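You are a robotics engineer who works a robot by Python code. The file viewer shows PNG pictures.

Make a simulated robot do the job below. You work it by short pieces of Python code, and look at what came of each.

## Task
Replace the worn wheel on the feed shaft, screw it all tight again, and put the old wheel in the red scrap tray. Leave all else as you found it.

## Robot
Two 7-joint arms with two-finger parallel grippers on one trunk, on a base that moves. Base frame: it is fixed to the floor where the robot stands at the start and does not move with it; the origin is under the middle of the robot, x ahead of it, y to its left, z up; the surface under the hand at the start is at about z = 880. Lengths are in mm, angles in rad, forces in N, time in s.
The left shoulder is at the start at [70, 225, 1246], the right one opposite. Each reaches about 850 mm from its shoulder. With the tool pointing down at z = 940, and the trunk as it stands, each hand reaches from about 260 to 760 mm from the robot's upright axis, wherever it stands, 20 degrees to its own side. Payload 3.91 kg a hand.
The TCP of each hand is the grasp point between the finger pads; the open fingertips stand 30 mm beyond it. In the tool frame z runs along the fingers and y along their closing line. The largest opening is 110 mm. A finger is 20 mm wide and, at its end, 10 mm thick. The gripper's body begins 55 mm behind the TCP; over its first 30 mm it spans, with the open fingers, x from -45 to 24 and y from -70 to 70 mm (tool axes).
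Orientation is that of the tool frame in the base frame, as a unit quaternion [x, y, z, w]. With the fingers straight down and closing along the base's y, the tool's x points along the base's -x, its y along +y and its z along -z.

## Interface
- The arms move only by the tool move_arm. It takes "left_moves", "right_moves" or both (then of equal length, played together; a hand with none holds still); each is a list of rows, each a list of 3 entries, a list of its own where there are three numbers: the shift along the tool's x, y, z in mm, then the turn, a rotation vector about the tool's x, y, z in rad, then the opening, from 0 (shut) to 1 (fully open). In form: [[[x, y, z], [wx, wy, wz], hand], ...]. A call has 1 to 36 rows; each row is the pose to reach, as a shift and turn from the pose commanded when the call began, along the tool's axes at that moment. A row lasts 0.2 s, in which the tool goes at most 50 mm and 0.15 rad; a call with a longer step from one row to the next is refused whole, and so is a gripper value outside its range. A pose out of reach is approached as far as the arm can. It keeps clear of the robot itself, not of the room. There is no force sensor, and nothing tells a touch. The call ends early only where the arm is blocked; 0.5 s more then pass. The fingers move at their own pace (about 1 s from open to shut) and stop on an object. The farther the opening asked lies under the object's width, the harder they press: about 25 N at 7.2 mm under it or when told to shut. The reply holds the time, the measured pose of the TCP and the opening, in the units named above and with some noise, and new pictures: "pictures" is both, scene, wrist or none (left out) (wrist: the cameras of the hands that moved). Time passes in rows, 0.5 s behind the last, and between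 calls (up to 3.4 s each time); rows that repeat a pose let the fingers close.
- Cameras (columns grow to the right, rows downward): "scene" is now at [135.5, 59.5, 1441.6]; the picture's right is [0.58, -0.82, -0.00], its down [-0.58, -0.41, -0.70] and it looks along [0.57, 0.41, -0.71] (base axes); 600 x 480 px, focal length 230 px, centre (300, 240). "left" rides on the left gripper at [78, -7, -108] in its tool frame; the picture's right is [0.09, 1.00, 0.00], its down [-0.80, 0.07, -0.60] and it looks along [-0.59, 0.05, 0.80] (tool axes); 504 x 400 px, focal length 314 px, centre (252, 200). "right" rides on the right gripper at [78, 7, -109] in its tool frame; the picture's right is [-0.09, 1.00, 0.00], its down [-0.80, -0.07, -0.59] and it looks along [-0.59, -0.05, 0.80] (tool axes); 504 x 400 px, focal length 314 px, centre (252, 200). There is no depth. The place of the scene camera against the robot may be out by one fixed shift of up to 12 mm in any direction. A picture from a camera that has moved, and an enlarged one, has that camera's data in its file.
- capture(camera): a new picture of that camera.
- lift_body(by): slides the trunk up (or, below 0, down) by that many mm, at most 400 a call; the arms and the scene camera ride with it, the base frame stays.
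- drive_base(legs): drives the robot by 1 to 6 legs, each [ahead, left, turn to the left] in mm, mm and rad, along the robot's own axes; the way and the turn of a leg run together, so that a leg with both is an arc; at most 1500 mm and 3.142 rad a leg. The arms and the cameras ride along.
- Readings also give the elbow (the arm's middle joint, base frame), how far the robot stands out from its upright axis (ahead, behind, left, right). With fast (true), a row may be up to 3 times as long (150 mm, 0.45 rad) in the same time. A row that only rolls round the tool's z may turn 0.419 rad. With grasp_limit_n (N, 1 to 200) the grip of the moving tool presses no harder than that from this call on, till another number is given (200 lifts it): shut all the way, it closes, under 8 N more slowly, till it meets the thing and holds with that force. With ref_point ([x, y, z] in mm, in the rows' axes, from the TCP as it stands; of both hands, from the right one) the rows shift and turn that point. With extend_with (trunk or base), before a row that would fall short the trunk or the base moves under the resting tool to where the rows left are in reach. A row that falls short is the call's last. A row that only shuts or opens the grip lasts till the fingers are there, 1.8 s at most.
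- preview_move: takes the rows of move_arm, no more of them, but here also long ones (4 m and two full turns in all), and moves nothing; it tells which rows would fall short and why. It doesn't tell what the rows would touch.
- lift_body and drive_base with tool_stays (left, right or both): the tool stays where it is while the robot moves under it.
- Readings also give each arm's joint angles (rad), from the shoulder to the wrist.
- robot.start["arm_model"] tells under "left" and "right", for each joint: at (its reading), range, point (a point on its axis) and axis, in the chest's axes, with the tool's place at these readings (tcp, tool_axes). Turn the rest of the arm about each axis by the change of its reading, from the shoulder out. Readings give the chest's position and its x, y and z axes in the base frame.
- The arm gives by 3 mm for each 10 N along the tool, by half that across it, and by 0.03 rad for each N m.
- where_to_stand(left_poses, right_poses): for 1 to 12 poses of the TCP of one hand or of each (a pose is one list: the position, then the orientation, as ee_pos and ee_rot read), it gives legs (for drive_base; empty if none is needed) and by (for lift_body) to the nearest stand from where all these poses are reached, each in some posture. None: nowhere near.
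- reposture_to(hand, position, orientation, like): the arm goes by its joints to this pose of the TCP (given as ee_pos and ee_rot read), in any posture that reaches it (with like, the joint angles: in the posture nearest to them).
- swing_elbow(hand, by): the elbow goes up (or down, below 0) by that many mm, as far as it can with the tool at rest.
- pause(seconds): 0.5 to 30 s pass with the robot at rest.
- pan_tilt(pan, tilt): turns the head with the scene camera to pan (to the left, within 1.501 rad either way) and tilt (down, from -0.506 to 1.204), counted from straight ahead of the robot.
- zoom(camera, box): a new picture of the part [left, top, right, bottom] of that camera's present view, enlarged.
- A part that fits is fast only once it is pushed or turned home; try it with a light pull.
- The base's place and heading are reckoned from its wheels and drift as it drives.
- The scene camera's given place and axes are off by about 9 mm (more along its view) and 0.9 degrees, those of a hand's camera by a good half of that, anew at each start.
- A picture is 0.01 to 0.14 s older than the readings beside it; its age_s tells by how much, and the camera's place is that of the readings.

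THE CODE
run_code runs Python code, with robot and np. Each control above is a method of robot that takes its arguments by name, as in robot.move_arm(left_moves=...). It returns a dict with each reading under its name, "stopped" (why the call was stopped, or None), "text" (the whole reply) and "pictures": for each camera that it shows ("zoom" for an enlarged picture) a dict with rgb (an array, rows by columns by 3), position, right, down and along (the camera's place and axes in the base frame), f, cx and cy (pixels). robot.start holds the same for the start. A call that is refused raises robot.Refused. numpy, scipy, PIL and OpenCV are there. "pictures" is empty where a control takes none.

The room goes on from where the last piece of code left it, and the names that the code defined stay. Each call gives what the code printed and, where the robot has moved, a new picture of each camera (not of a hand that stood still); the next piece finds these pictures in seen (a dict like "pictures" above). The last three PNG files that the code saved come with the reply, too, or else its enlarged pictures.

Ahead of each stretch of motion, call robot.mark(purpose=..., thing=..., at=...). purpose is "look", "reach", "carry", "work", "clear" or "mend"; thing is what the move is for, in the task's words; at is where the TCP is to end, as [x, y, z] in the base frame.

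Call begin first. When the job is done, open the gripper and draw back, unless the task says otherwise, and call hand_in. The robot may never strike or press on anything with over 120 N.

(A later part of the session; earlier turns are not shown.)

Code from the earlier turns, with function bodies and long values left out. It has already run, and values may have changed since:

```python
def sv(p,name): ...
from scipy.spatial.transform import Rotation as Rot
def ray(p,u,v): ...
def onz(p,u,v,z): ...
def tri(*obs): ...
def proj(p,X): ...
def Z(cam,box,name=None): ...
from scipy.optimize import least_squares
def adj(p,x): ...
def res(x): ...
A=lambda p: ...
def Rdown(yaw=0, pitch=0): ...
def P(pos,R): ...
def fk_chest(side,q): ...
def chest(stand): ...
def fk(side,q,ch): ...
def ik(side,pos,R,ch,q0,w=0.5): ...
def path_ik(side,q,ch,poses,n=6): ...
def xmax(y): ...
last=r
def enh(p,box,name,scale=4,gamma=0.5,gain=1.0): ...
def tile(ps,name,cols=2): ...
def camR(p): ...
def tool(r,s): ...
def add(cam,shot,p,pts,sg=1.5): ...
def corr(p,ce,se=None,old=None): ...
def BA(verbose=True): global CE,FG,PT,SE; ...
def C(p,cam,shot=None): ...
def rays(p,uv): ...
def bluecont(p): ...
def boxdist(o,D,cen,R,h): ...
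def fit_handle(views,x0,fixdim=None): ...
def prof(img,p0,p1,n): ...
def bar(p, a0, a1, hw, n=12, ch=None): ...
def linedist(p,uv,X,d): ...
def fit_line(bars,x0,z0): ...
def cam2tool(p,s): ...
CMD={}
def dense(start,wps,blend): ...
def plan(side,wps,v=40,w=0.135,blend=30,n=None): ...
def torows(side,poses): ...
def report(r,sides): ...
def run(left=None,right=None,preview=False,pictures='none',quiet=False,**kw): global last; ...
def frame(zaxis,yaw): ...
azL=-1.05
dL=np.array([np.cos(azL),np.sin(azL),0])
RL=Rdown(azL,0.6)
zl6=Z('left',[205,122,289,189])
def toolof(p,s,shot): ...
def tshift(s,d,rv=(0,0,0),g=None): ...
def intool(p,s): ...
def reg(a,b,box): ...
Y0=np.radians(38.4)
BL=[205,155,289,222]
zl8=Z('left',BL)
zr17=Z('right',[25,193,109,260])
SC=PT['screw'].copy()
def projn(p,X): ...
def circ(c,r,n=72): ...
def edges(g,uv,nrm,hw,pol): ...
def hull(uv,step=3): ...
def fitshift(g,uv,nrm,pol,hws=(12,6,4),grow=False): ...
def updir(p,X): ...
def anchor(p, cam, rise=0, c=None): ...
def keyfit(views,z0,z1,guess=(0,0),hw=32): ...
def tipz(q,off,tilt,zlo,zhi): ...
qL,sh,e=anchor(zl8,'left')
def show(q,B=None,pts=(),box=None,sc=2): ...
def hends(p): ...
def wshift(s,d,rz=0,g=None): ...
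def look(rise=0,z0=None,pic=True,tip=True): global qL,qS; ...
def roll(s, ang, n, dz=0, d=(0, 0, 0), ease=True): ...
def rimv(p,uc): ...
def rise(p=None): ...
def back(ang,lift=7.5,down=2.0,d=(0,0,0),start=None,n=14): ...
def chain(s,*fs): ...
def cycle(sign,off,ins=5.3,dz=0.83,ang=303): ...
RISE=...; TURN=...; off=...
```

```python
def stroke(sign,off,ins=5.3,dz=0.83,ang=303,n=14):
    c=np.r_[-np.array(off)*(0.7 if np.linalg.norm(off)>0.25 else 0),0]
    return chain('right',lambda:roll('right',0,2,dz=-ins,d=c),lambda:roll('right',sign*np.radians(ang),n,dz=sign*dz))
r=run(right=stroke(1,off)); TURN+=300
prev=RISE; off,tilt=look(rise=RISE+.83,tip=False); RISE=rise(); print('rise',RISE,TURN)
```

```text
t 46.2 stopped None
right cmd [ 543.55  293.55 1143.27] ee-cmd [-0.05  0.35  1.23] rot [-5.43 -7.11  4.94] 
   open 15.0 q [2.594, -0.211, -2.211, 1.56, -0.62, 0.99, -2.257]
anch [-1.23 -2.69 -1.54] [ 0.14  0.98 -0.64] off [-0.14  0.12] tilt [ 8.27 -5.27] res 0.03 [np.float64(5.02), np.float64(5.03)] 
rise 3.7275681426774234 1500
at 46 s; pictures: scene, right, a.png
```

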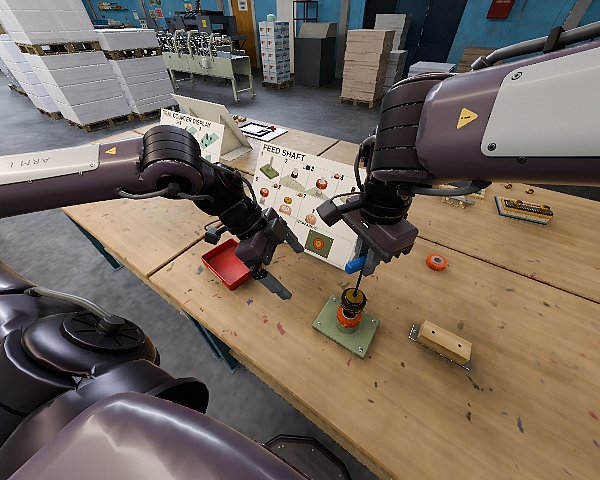

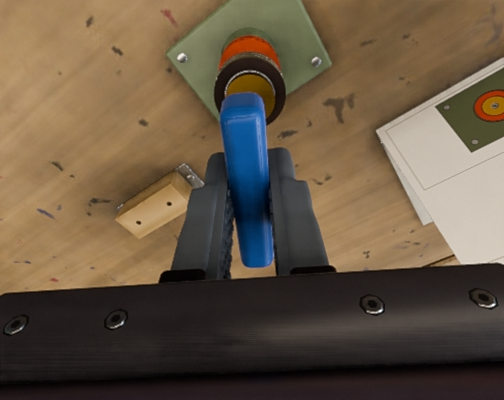

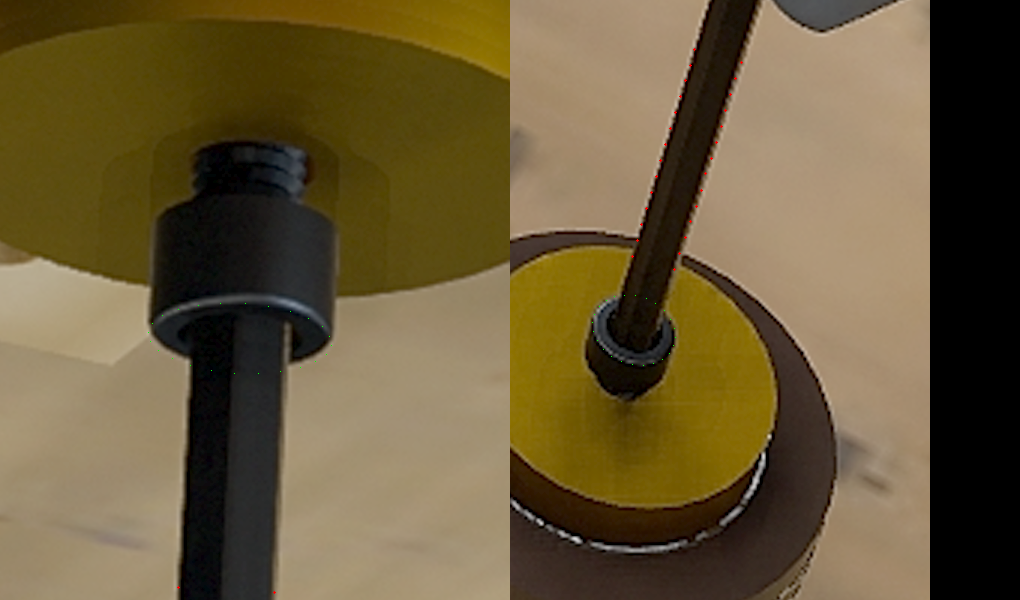

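```python
for i in range(3):
    p=Z('left',BL); sh,cc=reg(zl8,p,[120,2,400,75]); q,s1,e1=anchor(p,'left',3.7); 
    print(rise(p),sh,cc,'head u rel',proj(q,SC)[0]-sh[0])
q,s1,e1=anchor(zl8,'left',0); print(proj(q,SC)[0])
a_=enh(p,[190,80,310,200],'a.png',6,0.55,1.6)
```

```text
3.724539302370401 [ 0.78 -0.88] 0.99 head u rel 250.36760221304877
3.728844675408192 [ 0.79 -0.9 ] 0.99 head u rel 250.35509565868637
3.727501869090796 [ 0.78 -0.88] 0.99 head u rel 250.32744809031232
251.6661989815372
at 46 s; pictures: a.png
```

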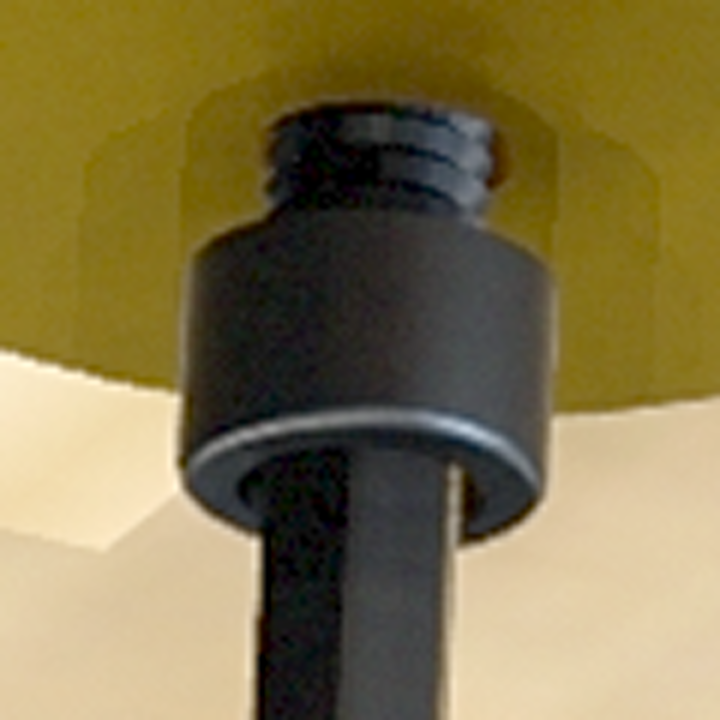

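```python
r=run(right=roll('right',0,2,dz=7.3))
off,tilt=look(rise=RISE,tip=True); print('rise',rise())
sh,cc=reg(zl8,qL,[120,2,400,75]); print('head u rel',proj(qL,SC)[0]-sh[0])
```

```text
t 47.0 stopped None
right cmd [ 543.55  293.55 1150.57] ee-cmd [-0.65 -0.45 -0.27] rot [ 1.21 -4.3   2.98] 
   open 15.0 q [2.602, -0.201, -2.208, 1.559, -0.621, 1.0, -2.257]
anch [ 0.61 -1.35 -1.59] [ 0.32  0.05 -0.47] off [-1.14  1.1 ] tilt [ 9.12 -5.63] res 0.02 [np.float64(5.03), np.float64(5.02)] tip 6.81
rise 3.715799786669172
head u rel 251.90361065344112
at 47 s; pictures: scene, right, a.png
```

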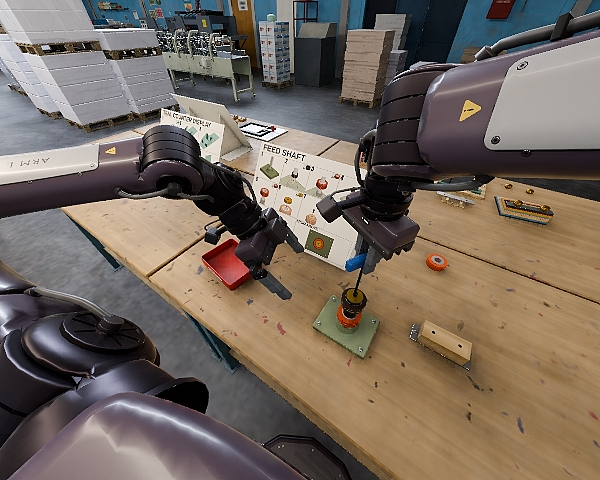

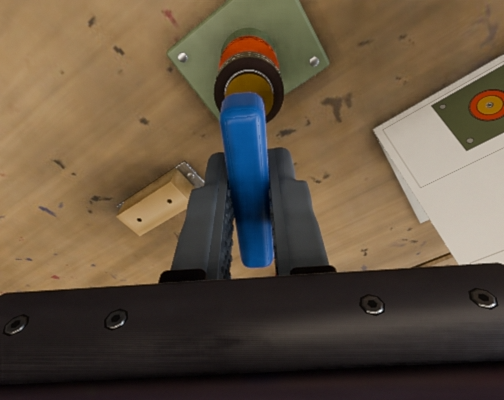

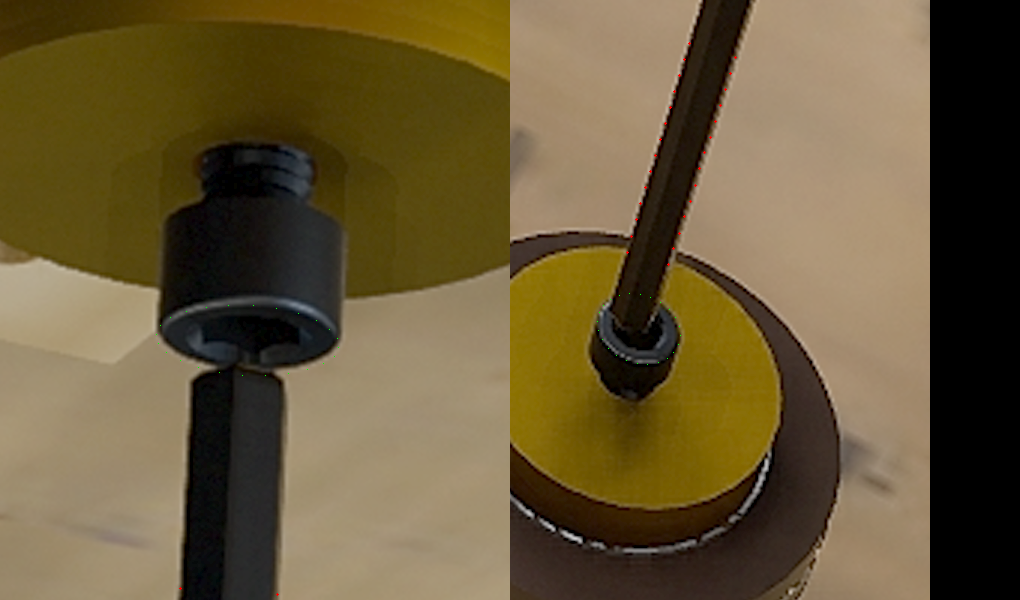

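```python
zlS=Z('left',[205,122,289,189]); qq=C(zlS,'left'); qq['cx']+=qL['cx']-Z('left',BL)['cx']; qq['cy']+=qL['cy']-Z('left',BL)['cy']
q0=C(zl6,'left','L2')
def zof(q,v,r):
    zs=np.linspace(960,1040,161); vv=[proj(q,np.r_[SC[:2]-dL[:2]*r,z])[1] for z in zs]; return np.interp(v,vv,zs)
print('cap top',zof(q0,254,17.5),'cap bottom',zof(q0,199,17.5),'hub base',zof(q0,193,18),'wheel top',zof(q0,165,25),'wheel bottom',zof(q0,47,25))
def rof(q,u0,u1,z):
    return (u1-u0)/2/q['f']*np.dot(np.r_[SC[:2],z]-q['position'],q['along'])
print('r wheel',rof(q0,87,424,1010),'r cap',rof(q0,139,366,1020.6),'r hub',rof(q0,139,371,1010),'spacer',rof(q0,169,360,985))
qn=C(zr17,'right','R4'); nw=PT['nw']
Mw=[circ(nw-[0,0,.5],25,40),circ(nw,16,30),circ(nw,9,20),circ(nw-[0,0,21.5],25,40)]
Ms=[circ(np.r_[SC[:2],z],r_,60) for z,r_ in((1020.6,17.3),(1010.6,17.3),(1010,25),(990,25))]
tile([show(q0,None,Ms,[60,20,460,380],1),show(qn,None,Mw,[100,60,420,330],2)],'a.png')
```

```text
cap top 1020.8446470516491 cap bottom 1011.6187731672761 hub base 1010.8592226511769 wheel top 1009.8400230033961 wheel bottom 989.6850771892888
r wheel 27.125625098728477 r cap 18.059722901887945 r hub 18.674020839480733 spacer 15.794259112269536
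at 47 s; pictures: a.png
```

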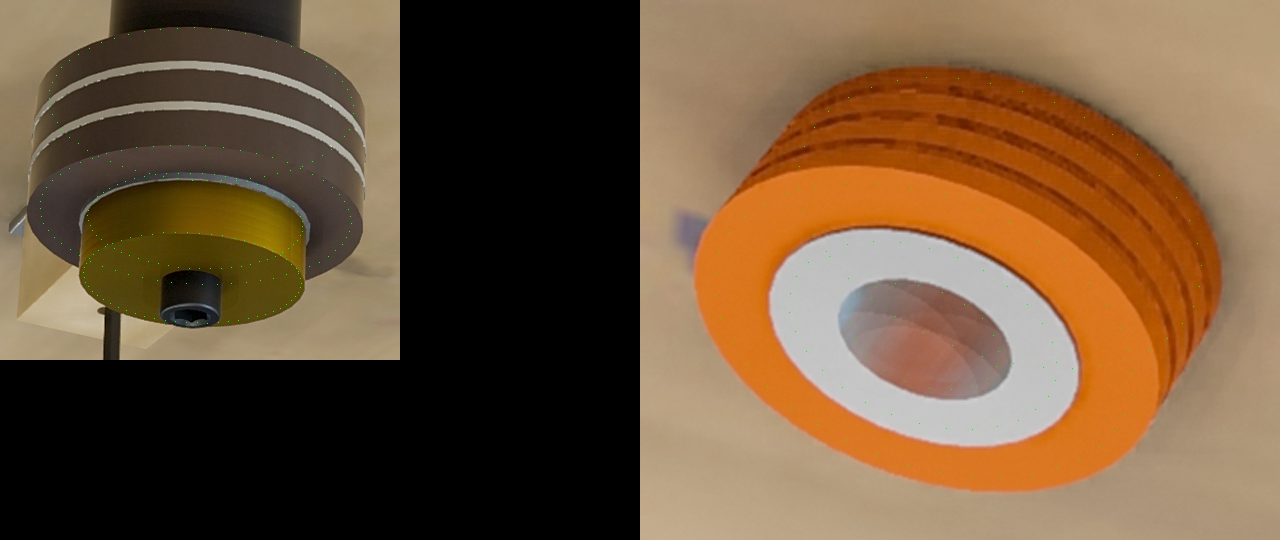

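```python
HK=PT['hk'].copy()
KOUT=[CMD['right'][0].copy(),CMD['right'][1]]
# right: roll back about its own z while travelling
Rnow=CMD['right'][1]; yawnow=Y0+np.radians(300); 
pp=plan('right',[(CMD['right'][0]+[12,-25,10],),([610,160,1140],),(np.r_[HK[:2],1085],),(np.r_[HK[:2],1047],)],blend=30,n=15)
wt=np.r_[.5,np.ones(11),.5,0,0].cumsum(); wt/=wt[-1]
pr_=[(p,Rnow*Rot.from_rotvec([0,0,(yawnow-1.717)*t]),g) for (p,R,g),t in zip(pp,wt)]
zL=RL.apply([0,0,1]); gcap=np.r_[SC[:2]-dL[:2]*10.2,1043.2]
pl_=[tuple(CMD['left'])]*6+plan('left',[(gcap-zL*45+[0,0,3]-dL*25,None,.7),(gcap-zL*45,None,.6)],n=9,blend=15)
print(np.array([np.r_[a[0],b[0]] for a,b in zip(pr_,pl_)]))
run(pl_,pr_,preview=True)
robot.mark(purpose='reach',thing='brass cap with its screw; hex key back to its holder',at=[float(x) for x in pl_[-1][0]])
r=run(pl_,pr_,pictures='both')
```

```text
[[ 548.92  282.37 1155.04  467.19  420.6  1095.9 ]
 [ 558.39  262.98 1158.13  467.19  420.6  1095.9 ]
 [ 568.15  243.44 1155.79  467.19  420.6  1095.9 ]
 [ 577.86  224.07 1152.14  467.19  420.6  1095.9 ]
 [ 587.58  204.7  1148.47  467.19  420.6  1095.9 ]
 [ 597.29  185.33 1144.78  467.19  420.6  1095.9 ]
 [ 606.88  166.23 1139.69  471.81  413.1  1094.64]
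 [ 616.11  147.84 1132.02  479.52  400.59 1092.55]
 [ 624.91  130.32 1122.1   487.23  388.09 1090.46]
 [ 633.6   113.04 1111.68  494.94  375.59 1088.37]
 [ 642.29   95.75 1101.25  502.65  363.08 1086.28]
 [ 650.56   79.29 1089.36  510.33  350.56 1084.21]
 [ 655.71   69.03 1071.17  517.83  337.91 1082.29]
 [ 655.83   68.8  1054.69  523.33  328.33 1080.96]
 [ 655.83   68.8  1047.    525.9   323.86 1080.34]]
15 rows: right hand would fall short: row 10, 11, 12, 13, 14, 15 (row 10: joint 3, 7 at its end (1 is at the shoulder); short by 11.0 mm and 2.531 rad; another posture of the arm reaches the last pose; with extend_with the robot looks for a place from which the rows are in reach)
Traceback (most recent call last):
  File "code44", line 14, in <module>
    r=run(pl_,pr_,pictures='both')
  File "code19", line 53, in run
    r=robot.move_arm(**args,pictures=pictures,**kw)
Refused: row 1 steps farther than a row can; nothing moved
at 47 s; pictures: scene
```

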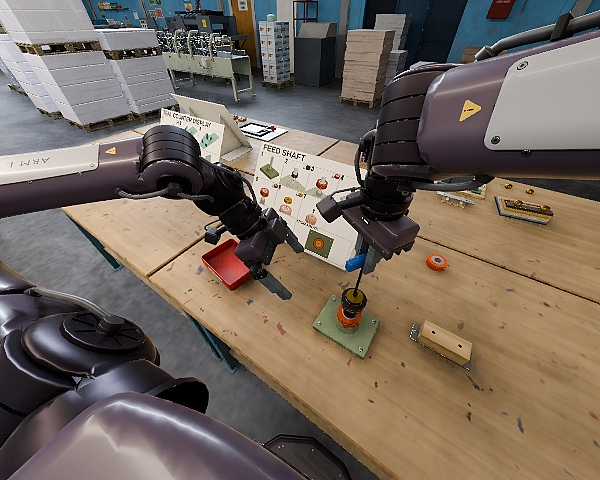

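```python
Rh=Rnow*Rot.from_rotvec([0,0,yawnow-(1.717+np.pi)])
Rm=lambda t:Rnow*Rot.from_rotvec([0,0,(yawnow-(1.717+np.pi))*t])
pr_=plan('right',[(CMD['right'][0]+[12,-25,10],Rm(.1)),([610,160,1140],Rm(.6)),(np.r_[HK[:2],1085],Rh),(np.r_[HK[:2],1047],)],blend=30,n=11)
pl_=[tuple(CMD['left'])]*4+plan('left',[(gcap-zL*45+[0,0,3]-dL*25,None,.7),(gcap-zL*45,None,.6)],n=7,blend=15)
print(np.array([np.r_[a[0],b[0]] for a,b in zip(pr_,pl_)]))
rr=run(pl_,pr_,preview=True)
if 'every row is in reach' in rr['text']:
    r=run(pl_,pr_,pictures='both')
```

```text
[[ 551.71  276.56 1157.07  467.19  420.6  1095.9 ]
 [ 564.47  250.79 1156.99  467.19  420.6  1095.9 ]
 [ 576.87  226.04 1152.51  467.19  420.6  1095.9 ]
 [ 589.26  201.34 1147.83  467.19  420.6  1095.9 ]
 [ 601.68  176.59 1142.79  473.43  410.46 1094.2 ]
 [ 614.32  151.4  1133.74  483.85  393.57 1091.38]
 [ 627.29  125.59 1119.25  494.26  376.68 1088.55]
 [ 640.33   99.65 1103.6   504.67  359.79 1085.73]
 [ 652.88   74.66 1084.22  514.96  342.81 1083.01]
 [ 655.83   68.8  1059.36  522.43  329.9  1081.18]
 [ 655.83   68.8  1047.    525.9   323.86 1080.34]]
11 rows: every row is in reach
t 50.4 stopped None
left cmd [ 525.9   323.86 1080.34] ee-cmd [ 1.    0.44 -0.84] rot [-2.7  -1.78  1.63] | cam [ 0.58 -1.55  1.06] [-3.47 -2.58  1.6 ] 
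   open 66.3 q [-0.445, 2.131, 0.478, 2.327, -0.55, 0.333, 1.669]
right cmd [ 655.83   68.8  1047.  ] ee-cmd [ 1.37 -0.   -1.1 ] rot [-5.64 -0.41  1.05] | cam [ 0.94  0.18 -0.69] [-3.99 -0.27  0.04] 
   open 15.0 q [2.208, 0.415, -2.244, 1.707, -1.112, 0.515, -1.93]
at 50 s; pictures: scene, right, left
```

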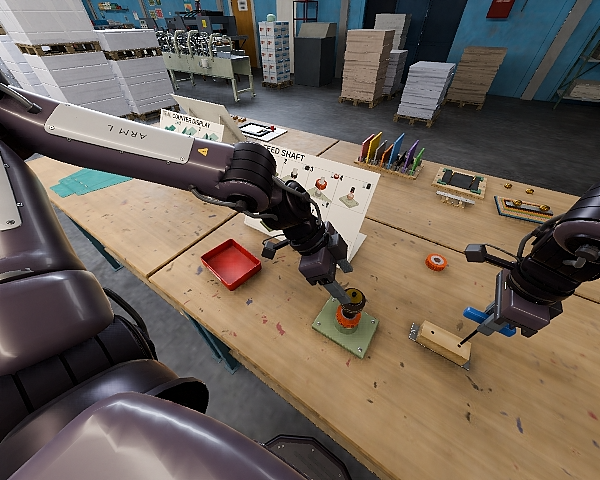

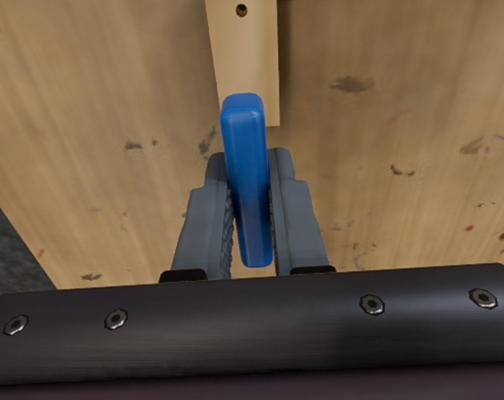

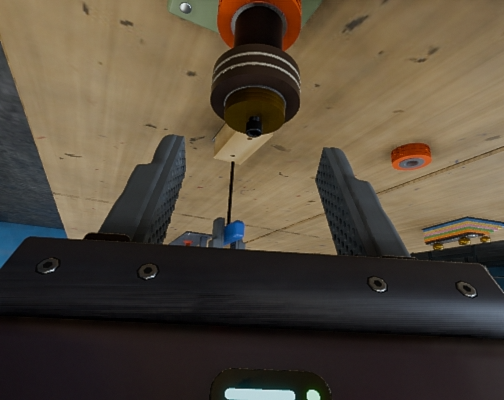

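```python
zl10=Z('left',[195,45,321,145]); zl11=Z('left',[192,140,276,207]); zs14=Z('scene',[410,295,510,375]); zl12=Z('left',[370,125,454,192])
tile([zl10,zl11,zs14,zl12],'a.png')
def fitcirc(q,g,c,r,pol,mask=None,hws=(10,5,3),free='xy',step=4):
    # fit the place (and radius) of a level circle to edges in one or more pictures
    return fitcircs([(q,g,mask)],c,r,pol,hws,free,step)
def fitcircs(views,c,r,pol,hws=(10,5,3),free='xy',n=60):
    x=np.r_[c,r].astype(float); idx=['xyzr'.index(k) for k in free]
    for hw in hws:
        T=[]
        for q,g,mask in views:
            uv=projn(q,circ(x[:3],x[3],n)); t=np.roll(uv,-1,0)-np.roll(uv,1,0); t/=np.linalg.norm(t,axis=1)[:,None]; nn=np.c_[t[:,1],-t[:,0]]
            if ((uv-uv.mean(0))*nn).sum()<0: nn=-nn
            k=(uv[:,0]>hw+2)&(uv[:,0]<g.shape[1]-hw-2)&(uv[:,1]>hw+2)&(uv[:,1]<g.shape[0]-hw-2)
            if mask: k&=mask(uv,nn)
            e,st=edges(g,uv[k],nn[k],hw,pol); T.append((q,k,nn[k],uv[k]+nn[k]*e[:,None]))
        def res(y):
            xx=x.copy(); xx[idx]=y
            return np.concatenate([((projn(q,circ(xx[:3],xx[3],n))[k]-tg)*nn).sum(1) for q,k,nn,tg in T])
        s=least_squares(res,x[idx],loss='cauchy',f_scale=.8,diff_step=1e-6,x_scale=1); x[idx]=s.x
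    return x,round(float(np.median(abs(s.fun))),2)
```

```text
at 50 s; pictures: a.png
```

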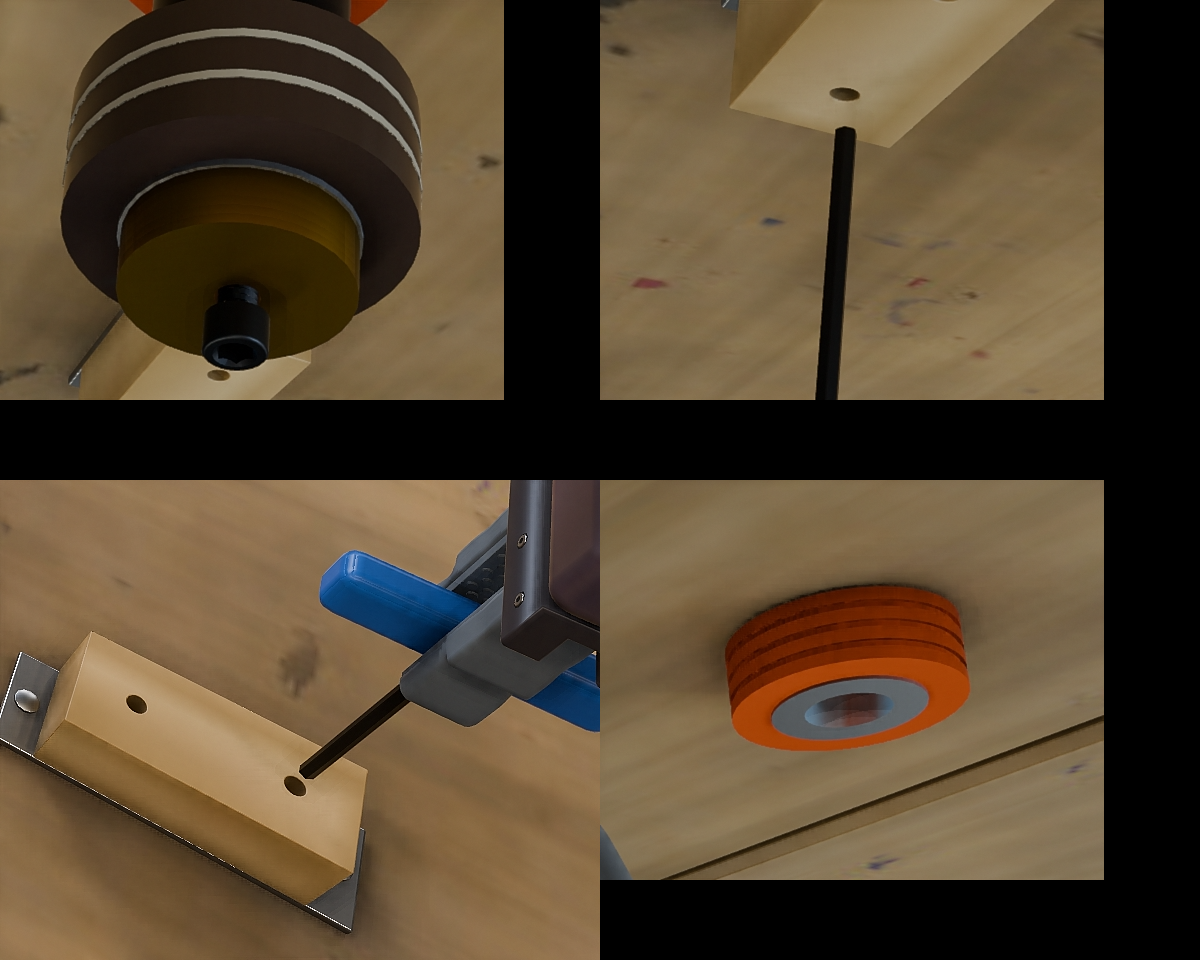

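```python
q=C(zl10,'left'); X=onz(q,236,350,SC[2]+3.72); print('screw by L',X-SC)
xc,e=fitcirc(q,zl10['rgb'][...,0].astype(float),np.r_[SC[:2],1020.7],18,0,free='xyz',hws=(8,4,3)); print(xc,e)
t,R=cam2tool(zl10,'left'); print('tool',t,'cap in tool',R.inv().apply(np.r_[X[:2],1016]-t))
def holefit(p,cam,c,uv0):
    q=C(p,cam); s0=np.array(uv0)-proj(q,c); q['cx']+=s0[0];q['cy']+=s0[1]
    uv,n=hull(projn(q,circ(c,3.6)),2); u,_=updir(q,c); sh,e=fitshift(p['rgb'][...,0].astype(float),uv,n,1,hws=(5,3),grow=True); q['cx']+=sh[0];q['cy']+=sh[1]; print('hole',s0,sh,e); return q
def keyat(views,c,z0,z1,guess=(0,0)):
    global SC
    sv_=SC; SC=c
    try: return keyfit(views,z0,z1,guess,hw=34)
    finally: SC=sv_
qa=holefit(zl11,'left',HK,(245,94)); qb=holefit(zs14,'scene',HK,(295,306))
offk,tk,e,wd,B=keyat([qa,qb],HK,HK[2]+20,HK[2]+65); print(offk,tk*1000,e,wd)
```

```text
screw by L [ 1.53 -1.05  3.72]
[ 540.78  297.84 1025.65   18.  ] 0.07
tool [ 526.48  322.3  1081.4 ] cap in tool [ 7.67  0.79 74.09]
hole [-0.25  4.37] [-0.19  0.3  -0.19] 0.08478553230541604
hole [-0.   0.4] [0.05 0.09 0.21] 0.05059253498854914
[0.6  0.77] [ 2.45 -3.58] 0.016251493292719688 [np.float64(4.98), np.float64(5.45)]
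at 50 s; pictures: none, as the robot has not moved
```

```python
w_=tshift('left',[0.7,0.8,45.7],g=0.43)
robot.mark(purpose='reach',thing='brass cap with its screw',at=[float(x) for x in w_[0]])
r=run(left=plan('left',[w_],v=20)+[(w_[0],w_[1],0.0)],pictures='both')
CAPG=[CMD['left'][0].copy(),CMD['left'][1]]
zl13=Z('left',[160,70,345,217]); zs15=Z('scene',[305,260,405,340]); tile([zl13,zs15],'a.png')
```

```text
t 51.9 stopped None
left cmd [ 539.21  302.5  1042.18] ee-cmd [ 1.79 -0.5   0.72] rot [-1.05 -2.74  2.14] | cam [ 1.15 -2.6   0.93] [-3.37 -1.32  0.  ] 
   open 34.9 q [-0.641, 2.251, 0.527, 2.281, -0.431, 0.218, 1.688]
at 52 s; pictures: scene, left, a.png
```

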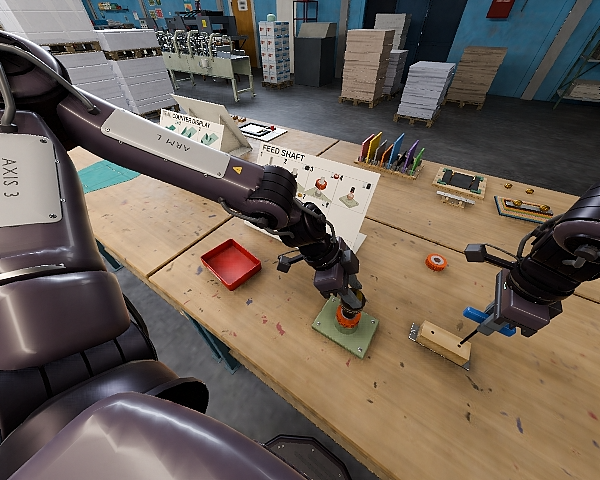

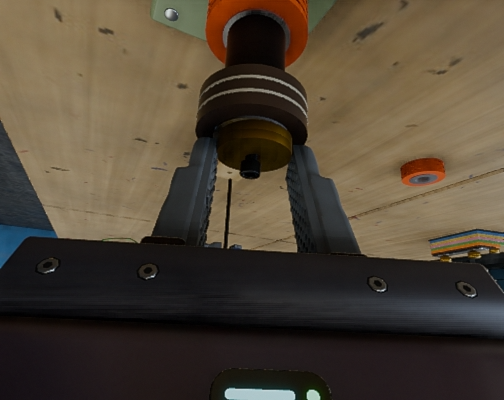

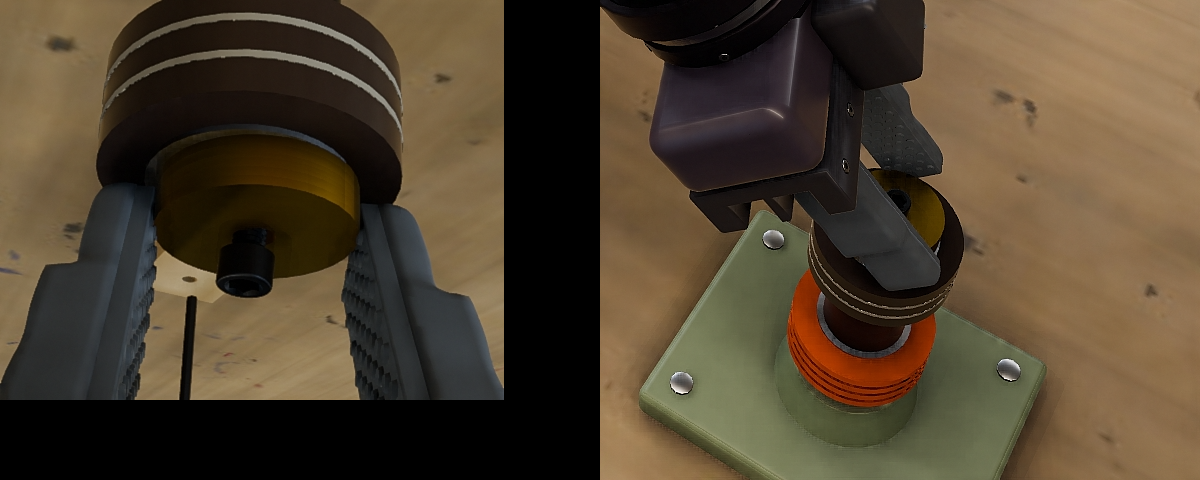

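```python
zl14=Z('left',[210,112,294,179+6]); enh(zl14,[0,0,504,400],'a.png',2,0.55,1.6)
zs16=Z('scene',[325,275,385,323]); enh(zs16,[100,40,500,440],'b.png',2,0.65,1.2)
```

```text
at 52 s; pictures: a.png, b.png
```

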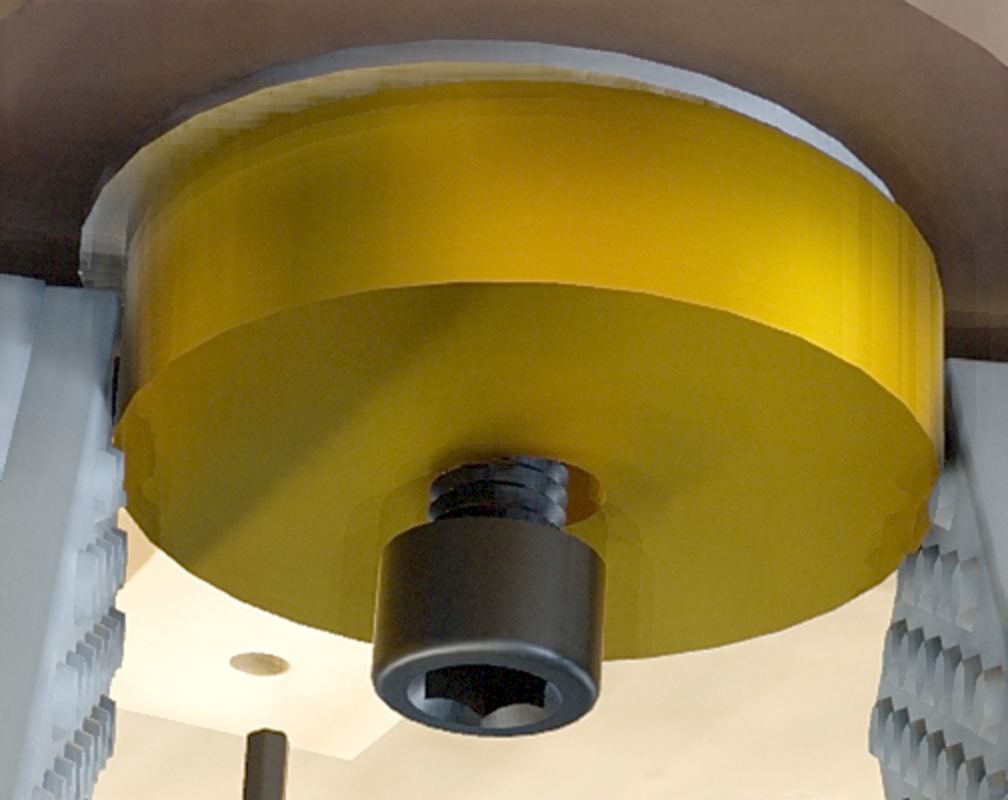

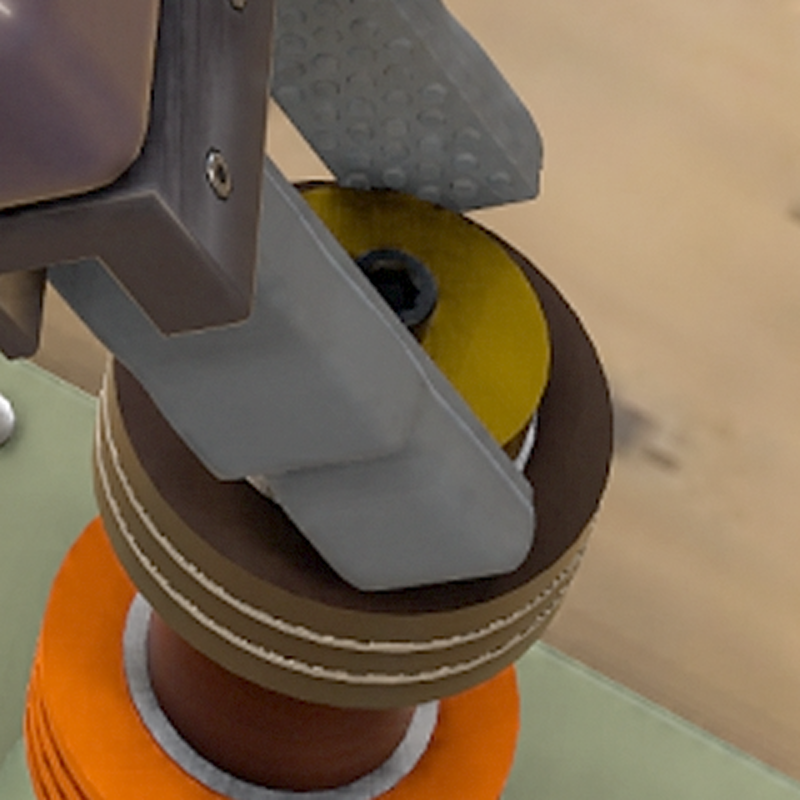

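```python
yL=CMD['left'][1].apply([0,1,0])
w_=wshift('left',-1.4*yL+[0,0,9])
robot.mark(purpose='work',thing='brass cap with its screw (light pull)',at=[float(x) for x in w_[0]])
r=run(left=[wshift('left',-1.4*yL+[0,0,1.5]),wshift('left',-1.4*yL+[0,0,5]),w_],pictures='both')
zl15=Z('left',[170,70,335,201]); enh(zl15,[0,0,504,400],'a.png',2,0.55,1.6)
```

```text
t 53.4 stopped None
left cmd [ 537.99  301.8  1051.17] ee-cmd [ 0.81 -0.6  -0.17] rot [-1.05 -2.74  2.14] | cam [ 1.79 -1.46  0.35] [-2.77 -2.52  1.65] 
   open 34.9 q [-0.611, 2.243, 0.532, 2.29, -0.447, 0.237, 1.702]
at 53 s; pictures: scene, left, a.png
```

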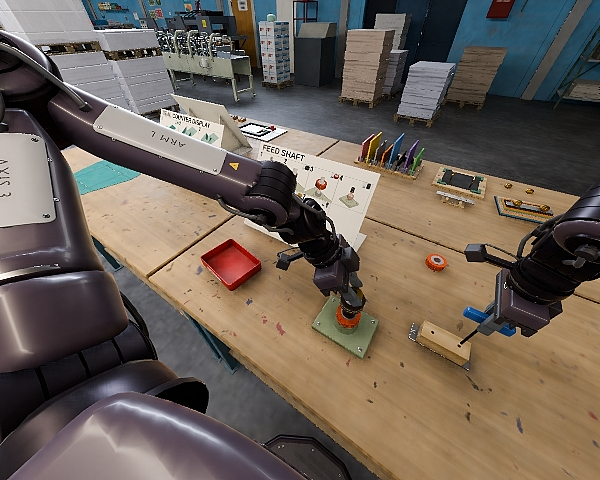

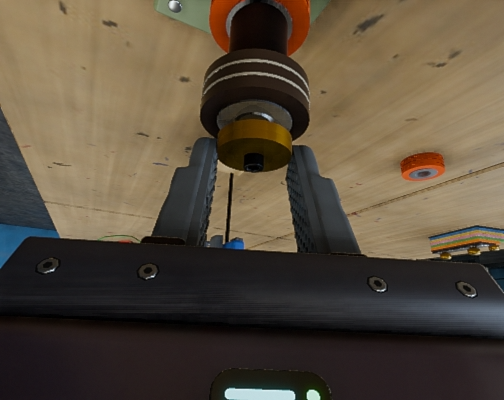

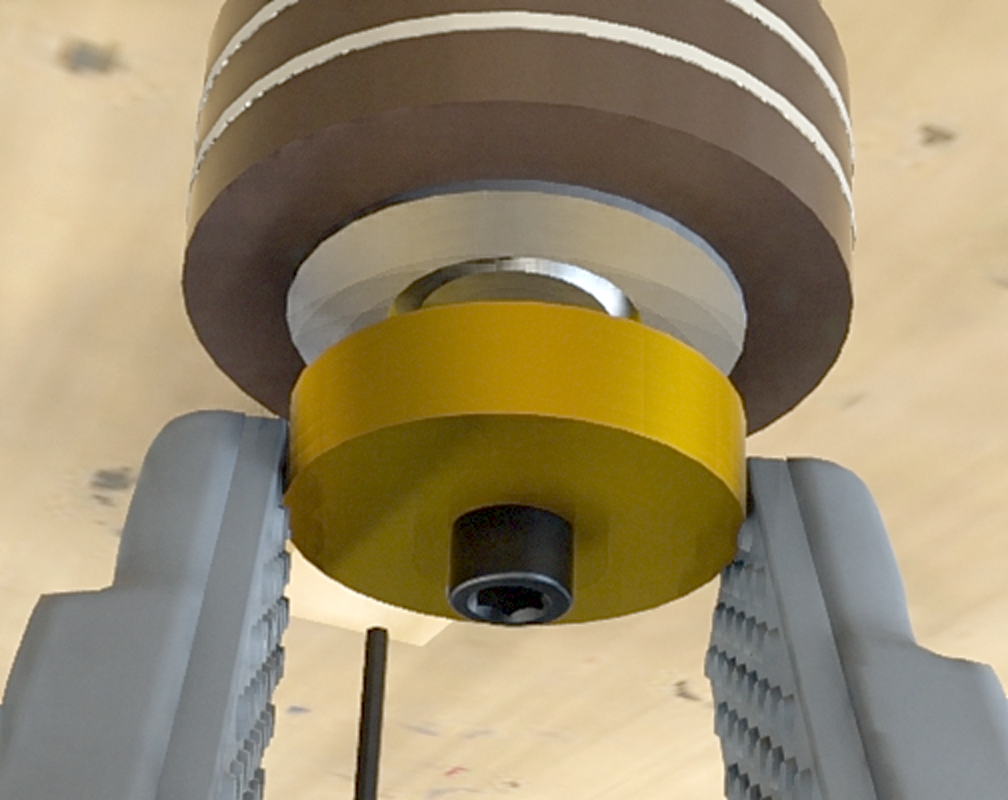

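```python
def chnow(r=None):
    r=r or last; return np.array(r['chest position']),np.array(r['chest axes']).T
ch=chnow(); qLn=np.array(last['left_joint angles']); qRn=np.array(last['right_joint angles'])
print(fk('left',qLn,ch)[0],last['left_ee_pos'])
def dvec(az): return np.array([np.cos(az),np.sin(az),0])
for xy in ((445,290),(445,320),(450,250),(440,360),(540,410),(570,415)):
    o=[]
    for az in (-1.35,-1.05,-.7):
        q,e=path_ik('left',qLn,ch,[(np.r_[xy,911.5]-dvec(az)*10,Rdown(az,.6))],n=3)[0]; o.append((az,round(e),round(q[1],2),round(q[3],2)))
    o2=[]
    for az,ti in ((.9,0),(.9,.35),(1.2,.6)):
        q,e=path_ik('right',np.array([2.2,.1,-2.1,1.6,-1.1,.5,2.3]),ch,[(np.r_[xy,912],Rdown(az,ti))],n=3)[0]; o2.append((ti,round(e),round(q[1],2),round(q[4],2)))
    print(xy,'L',[tuple(float(v) for v in x) for x in o],'R',[tuple(float(v) for v in x) for x in o2])
```

```text
[ 537.13  300.24 1054.32] [538.8, 301.2, 1051.0]
(445, 290) L [(-1.35, 0.0, 2.23, 2.32), (-1.05, 0.0, 2.15, 2.41), (-0.7, 0.0, 2.17, 2.5)] R [(0.0, 0.0, -0.25, -1.01), (0.35, 0.0, -0.15, -0.87), (0.6, 0.0, 0.04, -0.51)]
(445, 320) L [(-1.35, 0.0, 2.14, 2.3), (-1.05, 0.0, 2.03, 2.39), (-0.7, 0.0, 2.0, 2.49)] R [(0.0, 0.0, -0.34, -1.01), (0.35, 0.0, -0.23, -0.88), (0.6, 0.0, -0.05, -0.54)]
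(450, 250) L [(-1.35, 0.0, 2.37, 2.31), (-1.05, 0.0, 2.33, 2.4), (-0.7, 0.0, 2.46, 2.48)] R [(0.0, 0.0, -0.13, -0.99), (0.35, 0.0, -0.03, -0.85), (0.6, 0.0, 0.18, -0.46)]
(440, 360) L [(-1.35, 0.0, 2.03, 2.26), (-1.05, 0.0, 1.91, 2.36), (-0.7, 0.0, 1.89, 2.47)] R [(0.0, 0.0, -0.39, -1.35), (0.35, 0.0, -0.35, -0.89), (0.6, 0.0, -0.18, -0.58)]
(540, 410) L [(-1.35, 0.0, 2.21, 1.9), (-1.05, 0.0, 2.09, 2.03), (-0.7, 0.0, 2.0, 2.15)] R [(0.0, 34.0, -0.39, -1.44), (0.35, 0.0, -0.39, -0.85), (0.6, 0.0, -0.21, -0.5)]
(570, 415) L [(-1.35, 0.0, 2.28, 1.8), (-1.05, 0.0, 2.16, 1.93), (-0.7, 0.0, 2.09, 2.06)] R [(0.0, 43.0, -0.39, -1.41), (0.35, 0.0, -0.39, -0.86), (0.6, 0.0, -0.21, -0.48)]
at 53 s; pictures: none, as the robot has not moved
```

```python
zs17=Z('scene',[410,295,510,375]); print('key moved',reg(zs14,zs17,[320,220,400,290]),reg(zs14,zs17,[60,160,220,270]))
PARK=np.array([438,265.]); azp=-1.3
Rp=Rot.from_euler('z',azp-azL)*CMD['left'][1]; pp_=np.r_[PARK-dvec(azp)[:2]*10,911.6]
p0=CMD['left'][0]
pl_=plan('left',[(p0+[-2,0,18],),(np.r_[pp_[:2]+[12,4],1062],Rp),(pp_+[0,0,45],),(pp_+[0,0,9],)],v=35,blend=25)
pl_+=[(pp_+[0,0,3],Rp,0),(pp_,Rp,0)]
pr_=roll('right',0,4,dz=-15,d=np.r_[-offk*.9,0]); pr_[0]=(np.r_[pr_[-1][0][:2],pr_[0][0][2]],)+pr_[0][1:]; pr_=[(np.r_[pr_[-1][0][:2],p[2]],R,g) for p,R,g in pr_]
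pr_=[tuple(CMD['right'])]*(len(pl_)-4)+pr_
print(np.array([p[0] for p in pl_]))
rr=run(pl_,pr_,preview=True)
robot.mark(purpose='carry',thing='brass cap with its screw',at=[float(x) for x in pp_])
if 'every row is in reach' in rr['text']:
    r=run(pl_,pr_,pictures='both')
    zl16=Z('left',[170,70,335,201]); zs18=Z('scene',[410,295,510,375]); tile([zl16,zs18],'a.png')
```

```text
key moved (array([-1.68, -0.43], dtype=float32), 0.993) (array([-0.1 ,  0.11], dtype=float32), 0.995)
[[ 530.85  300.39 1066.45]
 [ 500.81  292.61 1066.33]
 [ 470.74  284.75 1063.86]
 [ 447.04  278.44 1047.51]
 [ 442.19  276.92 1016.86]
 [ 438.66  275.75  985.9 ]
 [ 435.79  274.79  954.88]
 [ 435.33  274.64  931.51]
 [ 435.33  274.64  920.6 ]
 [ 435.33  274.64  914.6 ]
 [ 435.33  274.64  911.6 ]]
11 rows: every row is in reach
t 56.1 stopped None
left cmd [435.33 274.64 911.6 ] ee-cmd [ 0.27 -1.14  0.3 ] rot [ 3.69  0.26 -0.85] | cam [ 1.95 -1.81  0.28] [1.62 4.67 0.12] 
   open 34.9 q [-1.037, 2.274, 0.401, 2.372, -0.215, -0.065, 1.241]
right cmd [ 655.29   68.11 1032.  ] ee-cmd [ 1.61 -0.31  0.1 ] rot [-4.34  1.1   1.05] | cam [ 1.79 -0.62 -0.11] [-3.88  2.85  0.68] 
   open 15.0 q [2.145, 0.438, -2.201, 1.698, -1.147, 0.461, -1.95]
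at 56 s; pictures: scene, right, left, a.png
```

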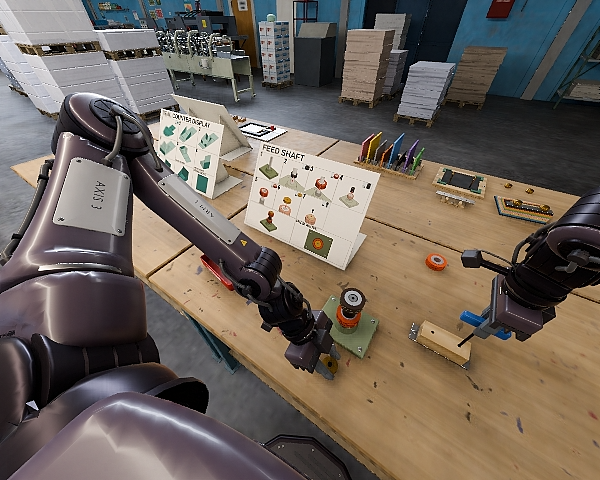

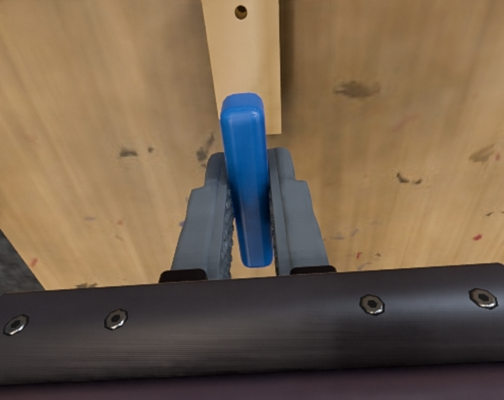

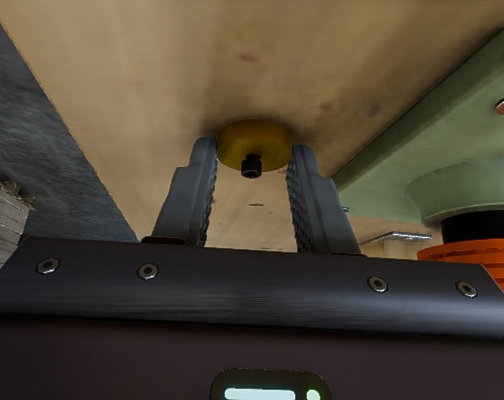

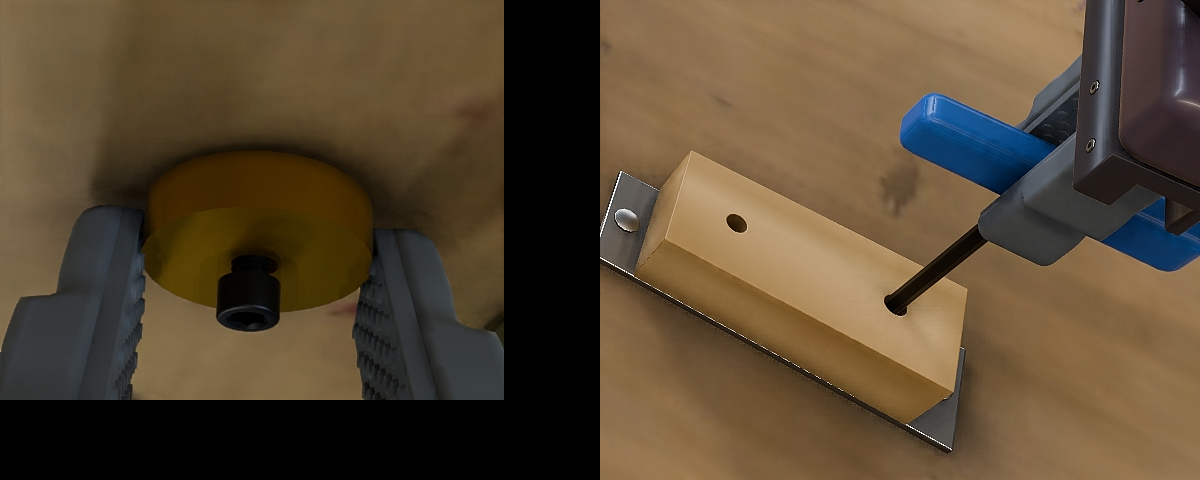

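```python
NW=PT['nw'].copy(); print('new wheel by L',onz(C(zl12,'left'),249,229,902.5))
qt=intool(zl15,'left'); print('cap centre in L tool',onz(qt,(286+748)/4,520/2,24.3))
pl_=[wshift('left',[0,0,-1.0])]*3; pl_+=[(pl_[0][0],pl_[0][1],.44)]
pr_=roll('right',0,3,dz=-30.7); pr_+=[(pr_[-1][0],pr_[-1][1],.29)]
robot.mark(purpose='carry',thing='hex key into its holder; cap onto the table',at=[float(x) for x in pr_[-1][0]])
r=run(pl_,pr_,pictures='both'); KSTOW=[CMD['right'][0].copy(),CMD['right'][1]]
zl17=Z('left',[170,70,335,201]); zr21=Z('right',[130,85,370,275]); tile([zl17,zr21],'a.png')
FL=Rot.from_euler('z',np.pi)
azN=0.40; RN=Rdown(azN,.6)*FL; gN=np.r_[NW[:2]-dvec(azN)[:2]*11.7,913]; zN=RN.apply([0,0,1])
gW=np.r_[SC[:2]-dL[:2]*11.7,1021.4]
p0=CMD['right'][0]
pr_=plan('right',[(p0+[0,0,75],None,.3),([770,125,1050],Rdown(azN+.35,.35)*FL,.55),(gN-zN*50,RN,.72)],blend=25)
p0=CMD['left'][0]
pl_=plan('left',[(p0+[-3,14,60],None,.44),([445,305,1040],None,.5),([495,335,1072],RL,.68),(gW-zL*45,RL,.68)],blend=30,n=len(pr_))
rr=run(pl_,pr_,preview=True); print(np.array([np.r_[a[0],b[0]] for a,b in zip(pr_,pl_)]))
print(robot.preview_move(right_moves=torows('right',pr_+[(gN,RN,.72)]))['text'])
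```

```text
new wheel by L [904.12 193.9  902.5 ]
cap centre in L tool [ 5.1   0.38 24.3 ]
t 57.8 stopped None
left cmd [435.33 274.64 910.6 ] ee-cmd [ 2.07 -0.04  0.5 ] rot [-4.8  -3.63 -0.  ] | cam [ 1.73 -0.71  0.62] [-4.17 -1.65 -0.75] 
   open 48.8 q [-1.04, 2.264, 0.393, 2.37, -0.206, -0.065, 1.222]
right cmd [ 655.29   68.11 1001.3 ] ee-cmd [1.41 0.19 0.  ] rot [ 1.72 -4.13  3.87] | cam [ 1.09 -0.33 -1.2 ] [ 1.49 -2.68  1.96] 
   open 32.3 q [2.082, 0.438, -2.215, 1.702, -1.1, 0.396, -1.934]
14 rows: every row is in reach
[[ 655.29   68.11 1025.06  434.8   277.09  921.12]
 [ 657.56   69.24 1064.15  433.92  281.18  938.66]
 [ 672.53   76.66 1071.99  433.42  285.28  956.21]
 [ 687.5    84.09 1068.91  434.2   289.39  973.74]
 [ 702.48   91.51 1065.48  436.23  293.49  991.17]
 [ 717.45   98.94 1062.05  439.24  297.57 1008.47]
 [ 732.43  106.37 1058.61  443.71  302.24 1025.26]
 [ 747.4   113.79 1055.18  451.85  308.49 1040.01]
 [ 763.61  121.97 1049.7   463.4   316.   1051.53]
 [ 785.28  133.52 1034.74  475.76  323.36 1059.58]
 [ 811.41  148.07 1008.8   490.35  329.81 1066.21]
 [ 837.52  162.61  982.83  507.76  330.77 1066.23]
 [ 857.1   173.52  963.36  519.63  326.96 1061.01]
 [ 866.24  178.61  954.27  525.15  325.16 1058.54]]
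every row is in reach
at 58 s; pictures: scene, right, left, a.png
```

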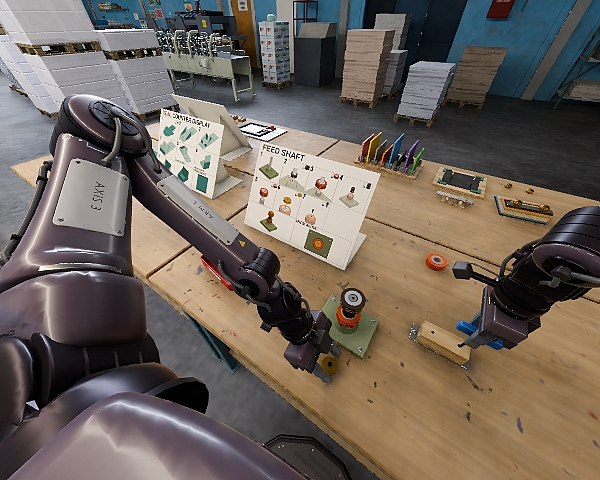

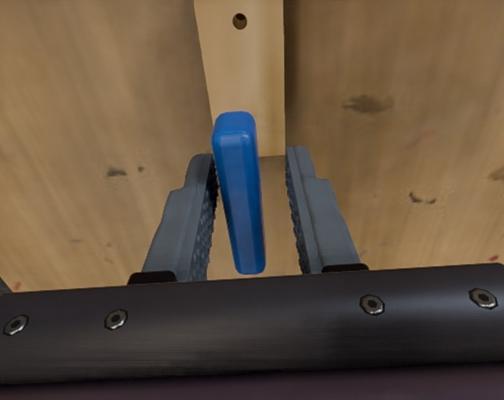

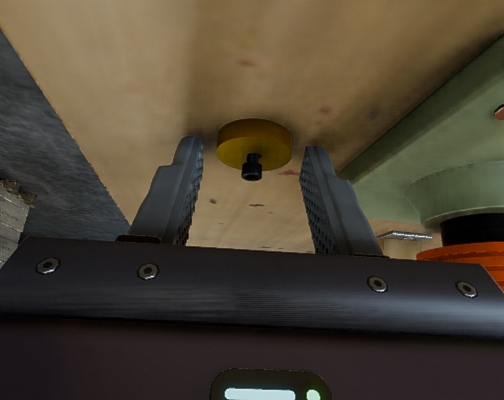

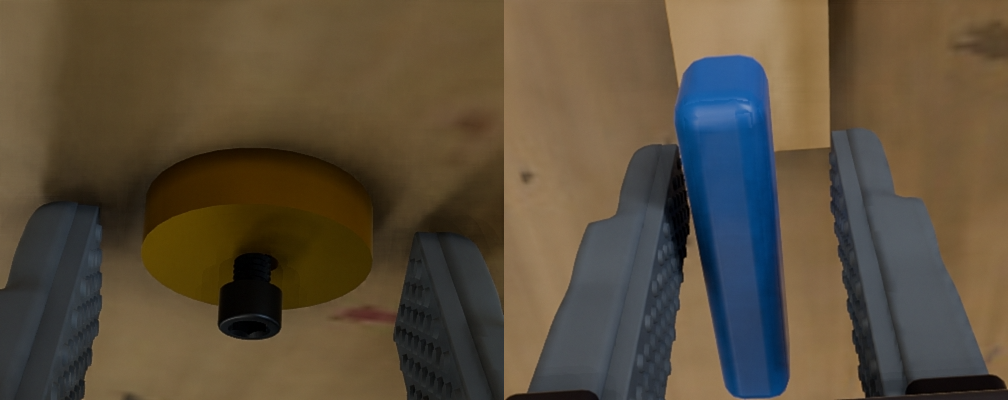

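```python
pr_=[(p,R,max(g,.38)) for p,R,g in pr_]
robot.mark(purpose='reach',thing='worn wheel (left hand) and new wheel (right hand)',at=[float(x) for x in pl_[-1][0]])
r=run(pl_,pr_,pictures='both')
zl18=Z('left',[190,55,324,161]); zr22=Z('right',[180,65,324,179]); tile([zl18,zr22],'a.png')
```

```text
t 61.7 stopped None
left cmd [ 525.15  325.16 1058.54] ee-cmd [ 0.95 -0.26  0.86] rot [-0.37  1.34 -3.25] | cam [ 2.19 -1.34  0.  ] [2.09 0.6  1.16] 
   open 74.5 q [-0.494, 2.152, 0.44, 2.323, -0.499, 0.288, 1.639]
right cmd [866.24 178.61 954.27] ee-cmd [0.86 0.39 0.13] rot [-3.64  0.91 -0.8 ] | cam [0.33 1.03 0.25] [-2.4  -0.04 -0.47] 
   open 79.2 q [1.644, 0.188, -2.018, 0.984, -0.745, -0.056, -0.935]
at 62 s; pictures: scene, right, left, a.png
```

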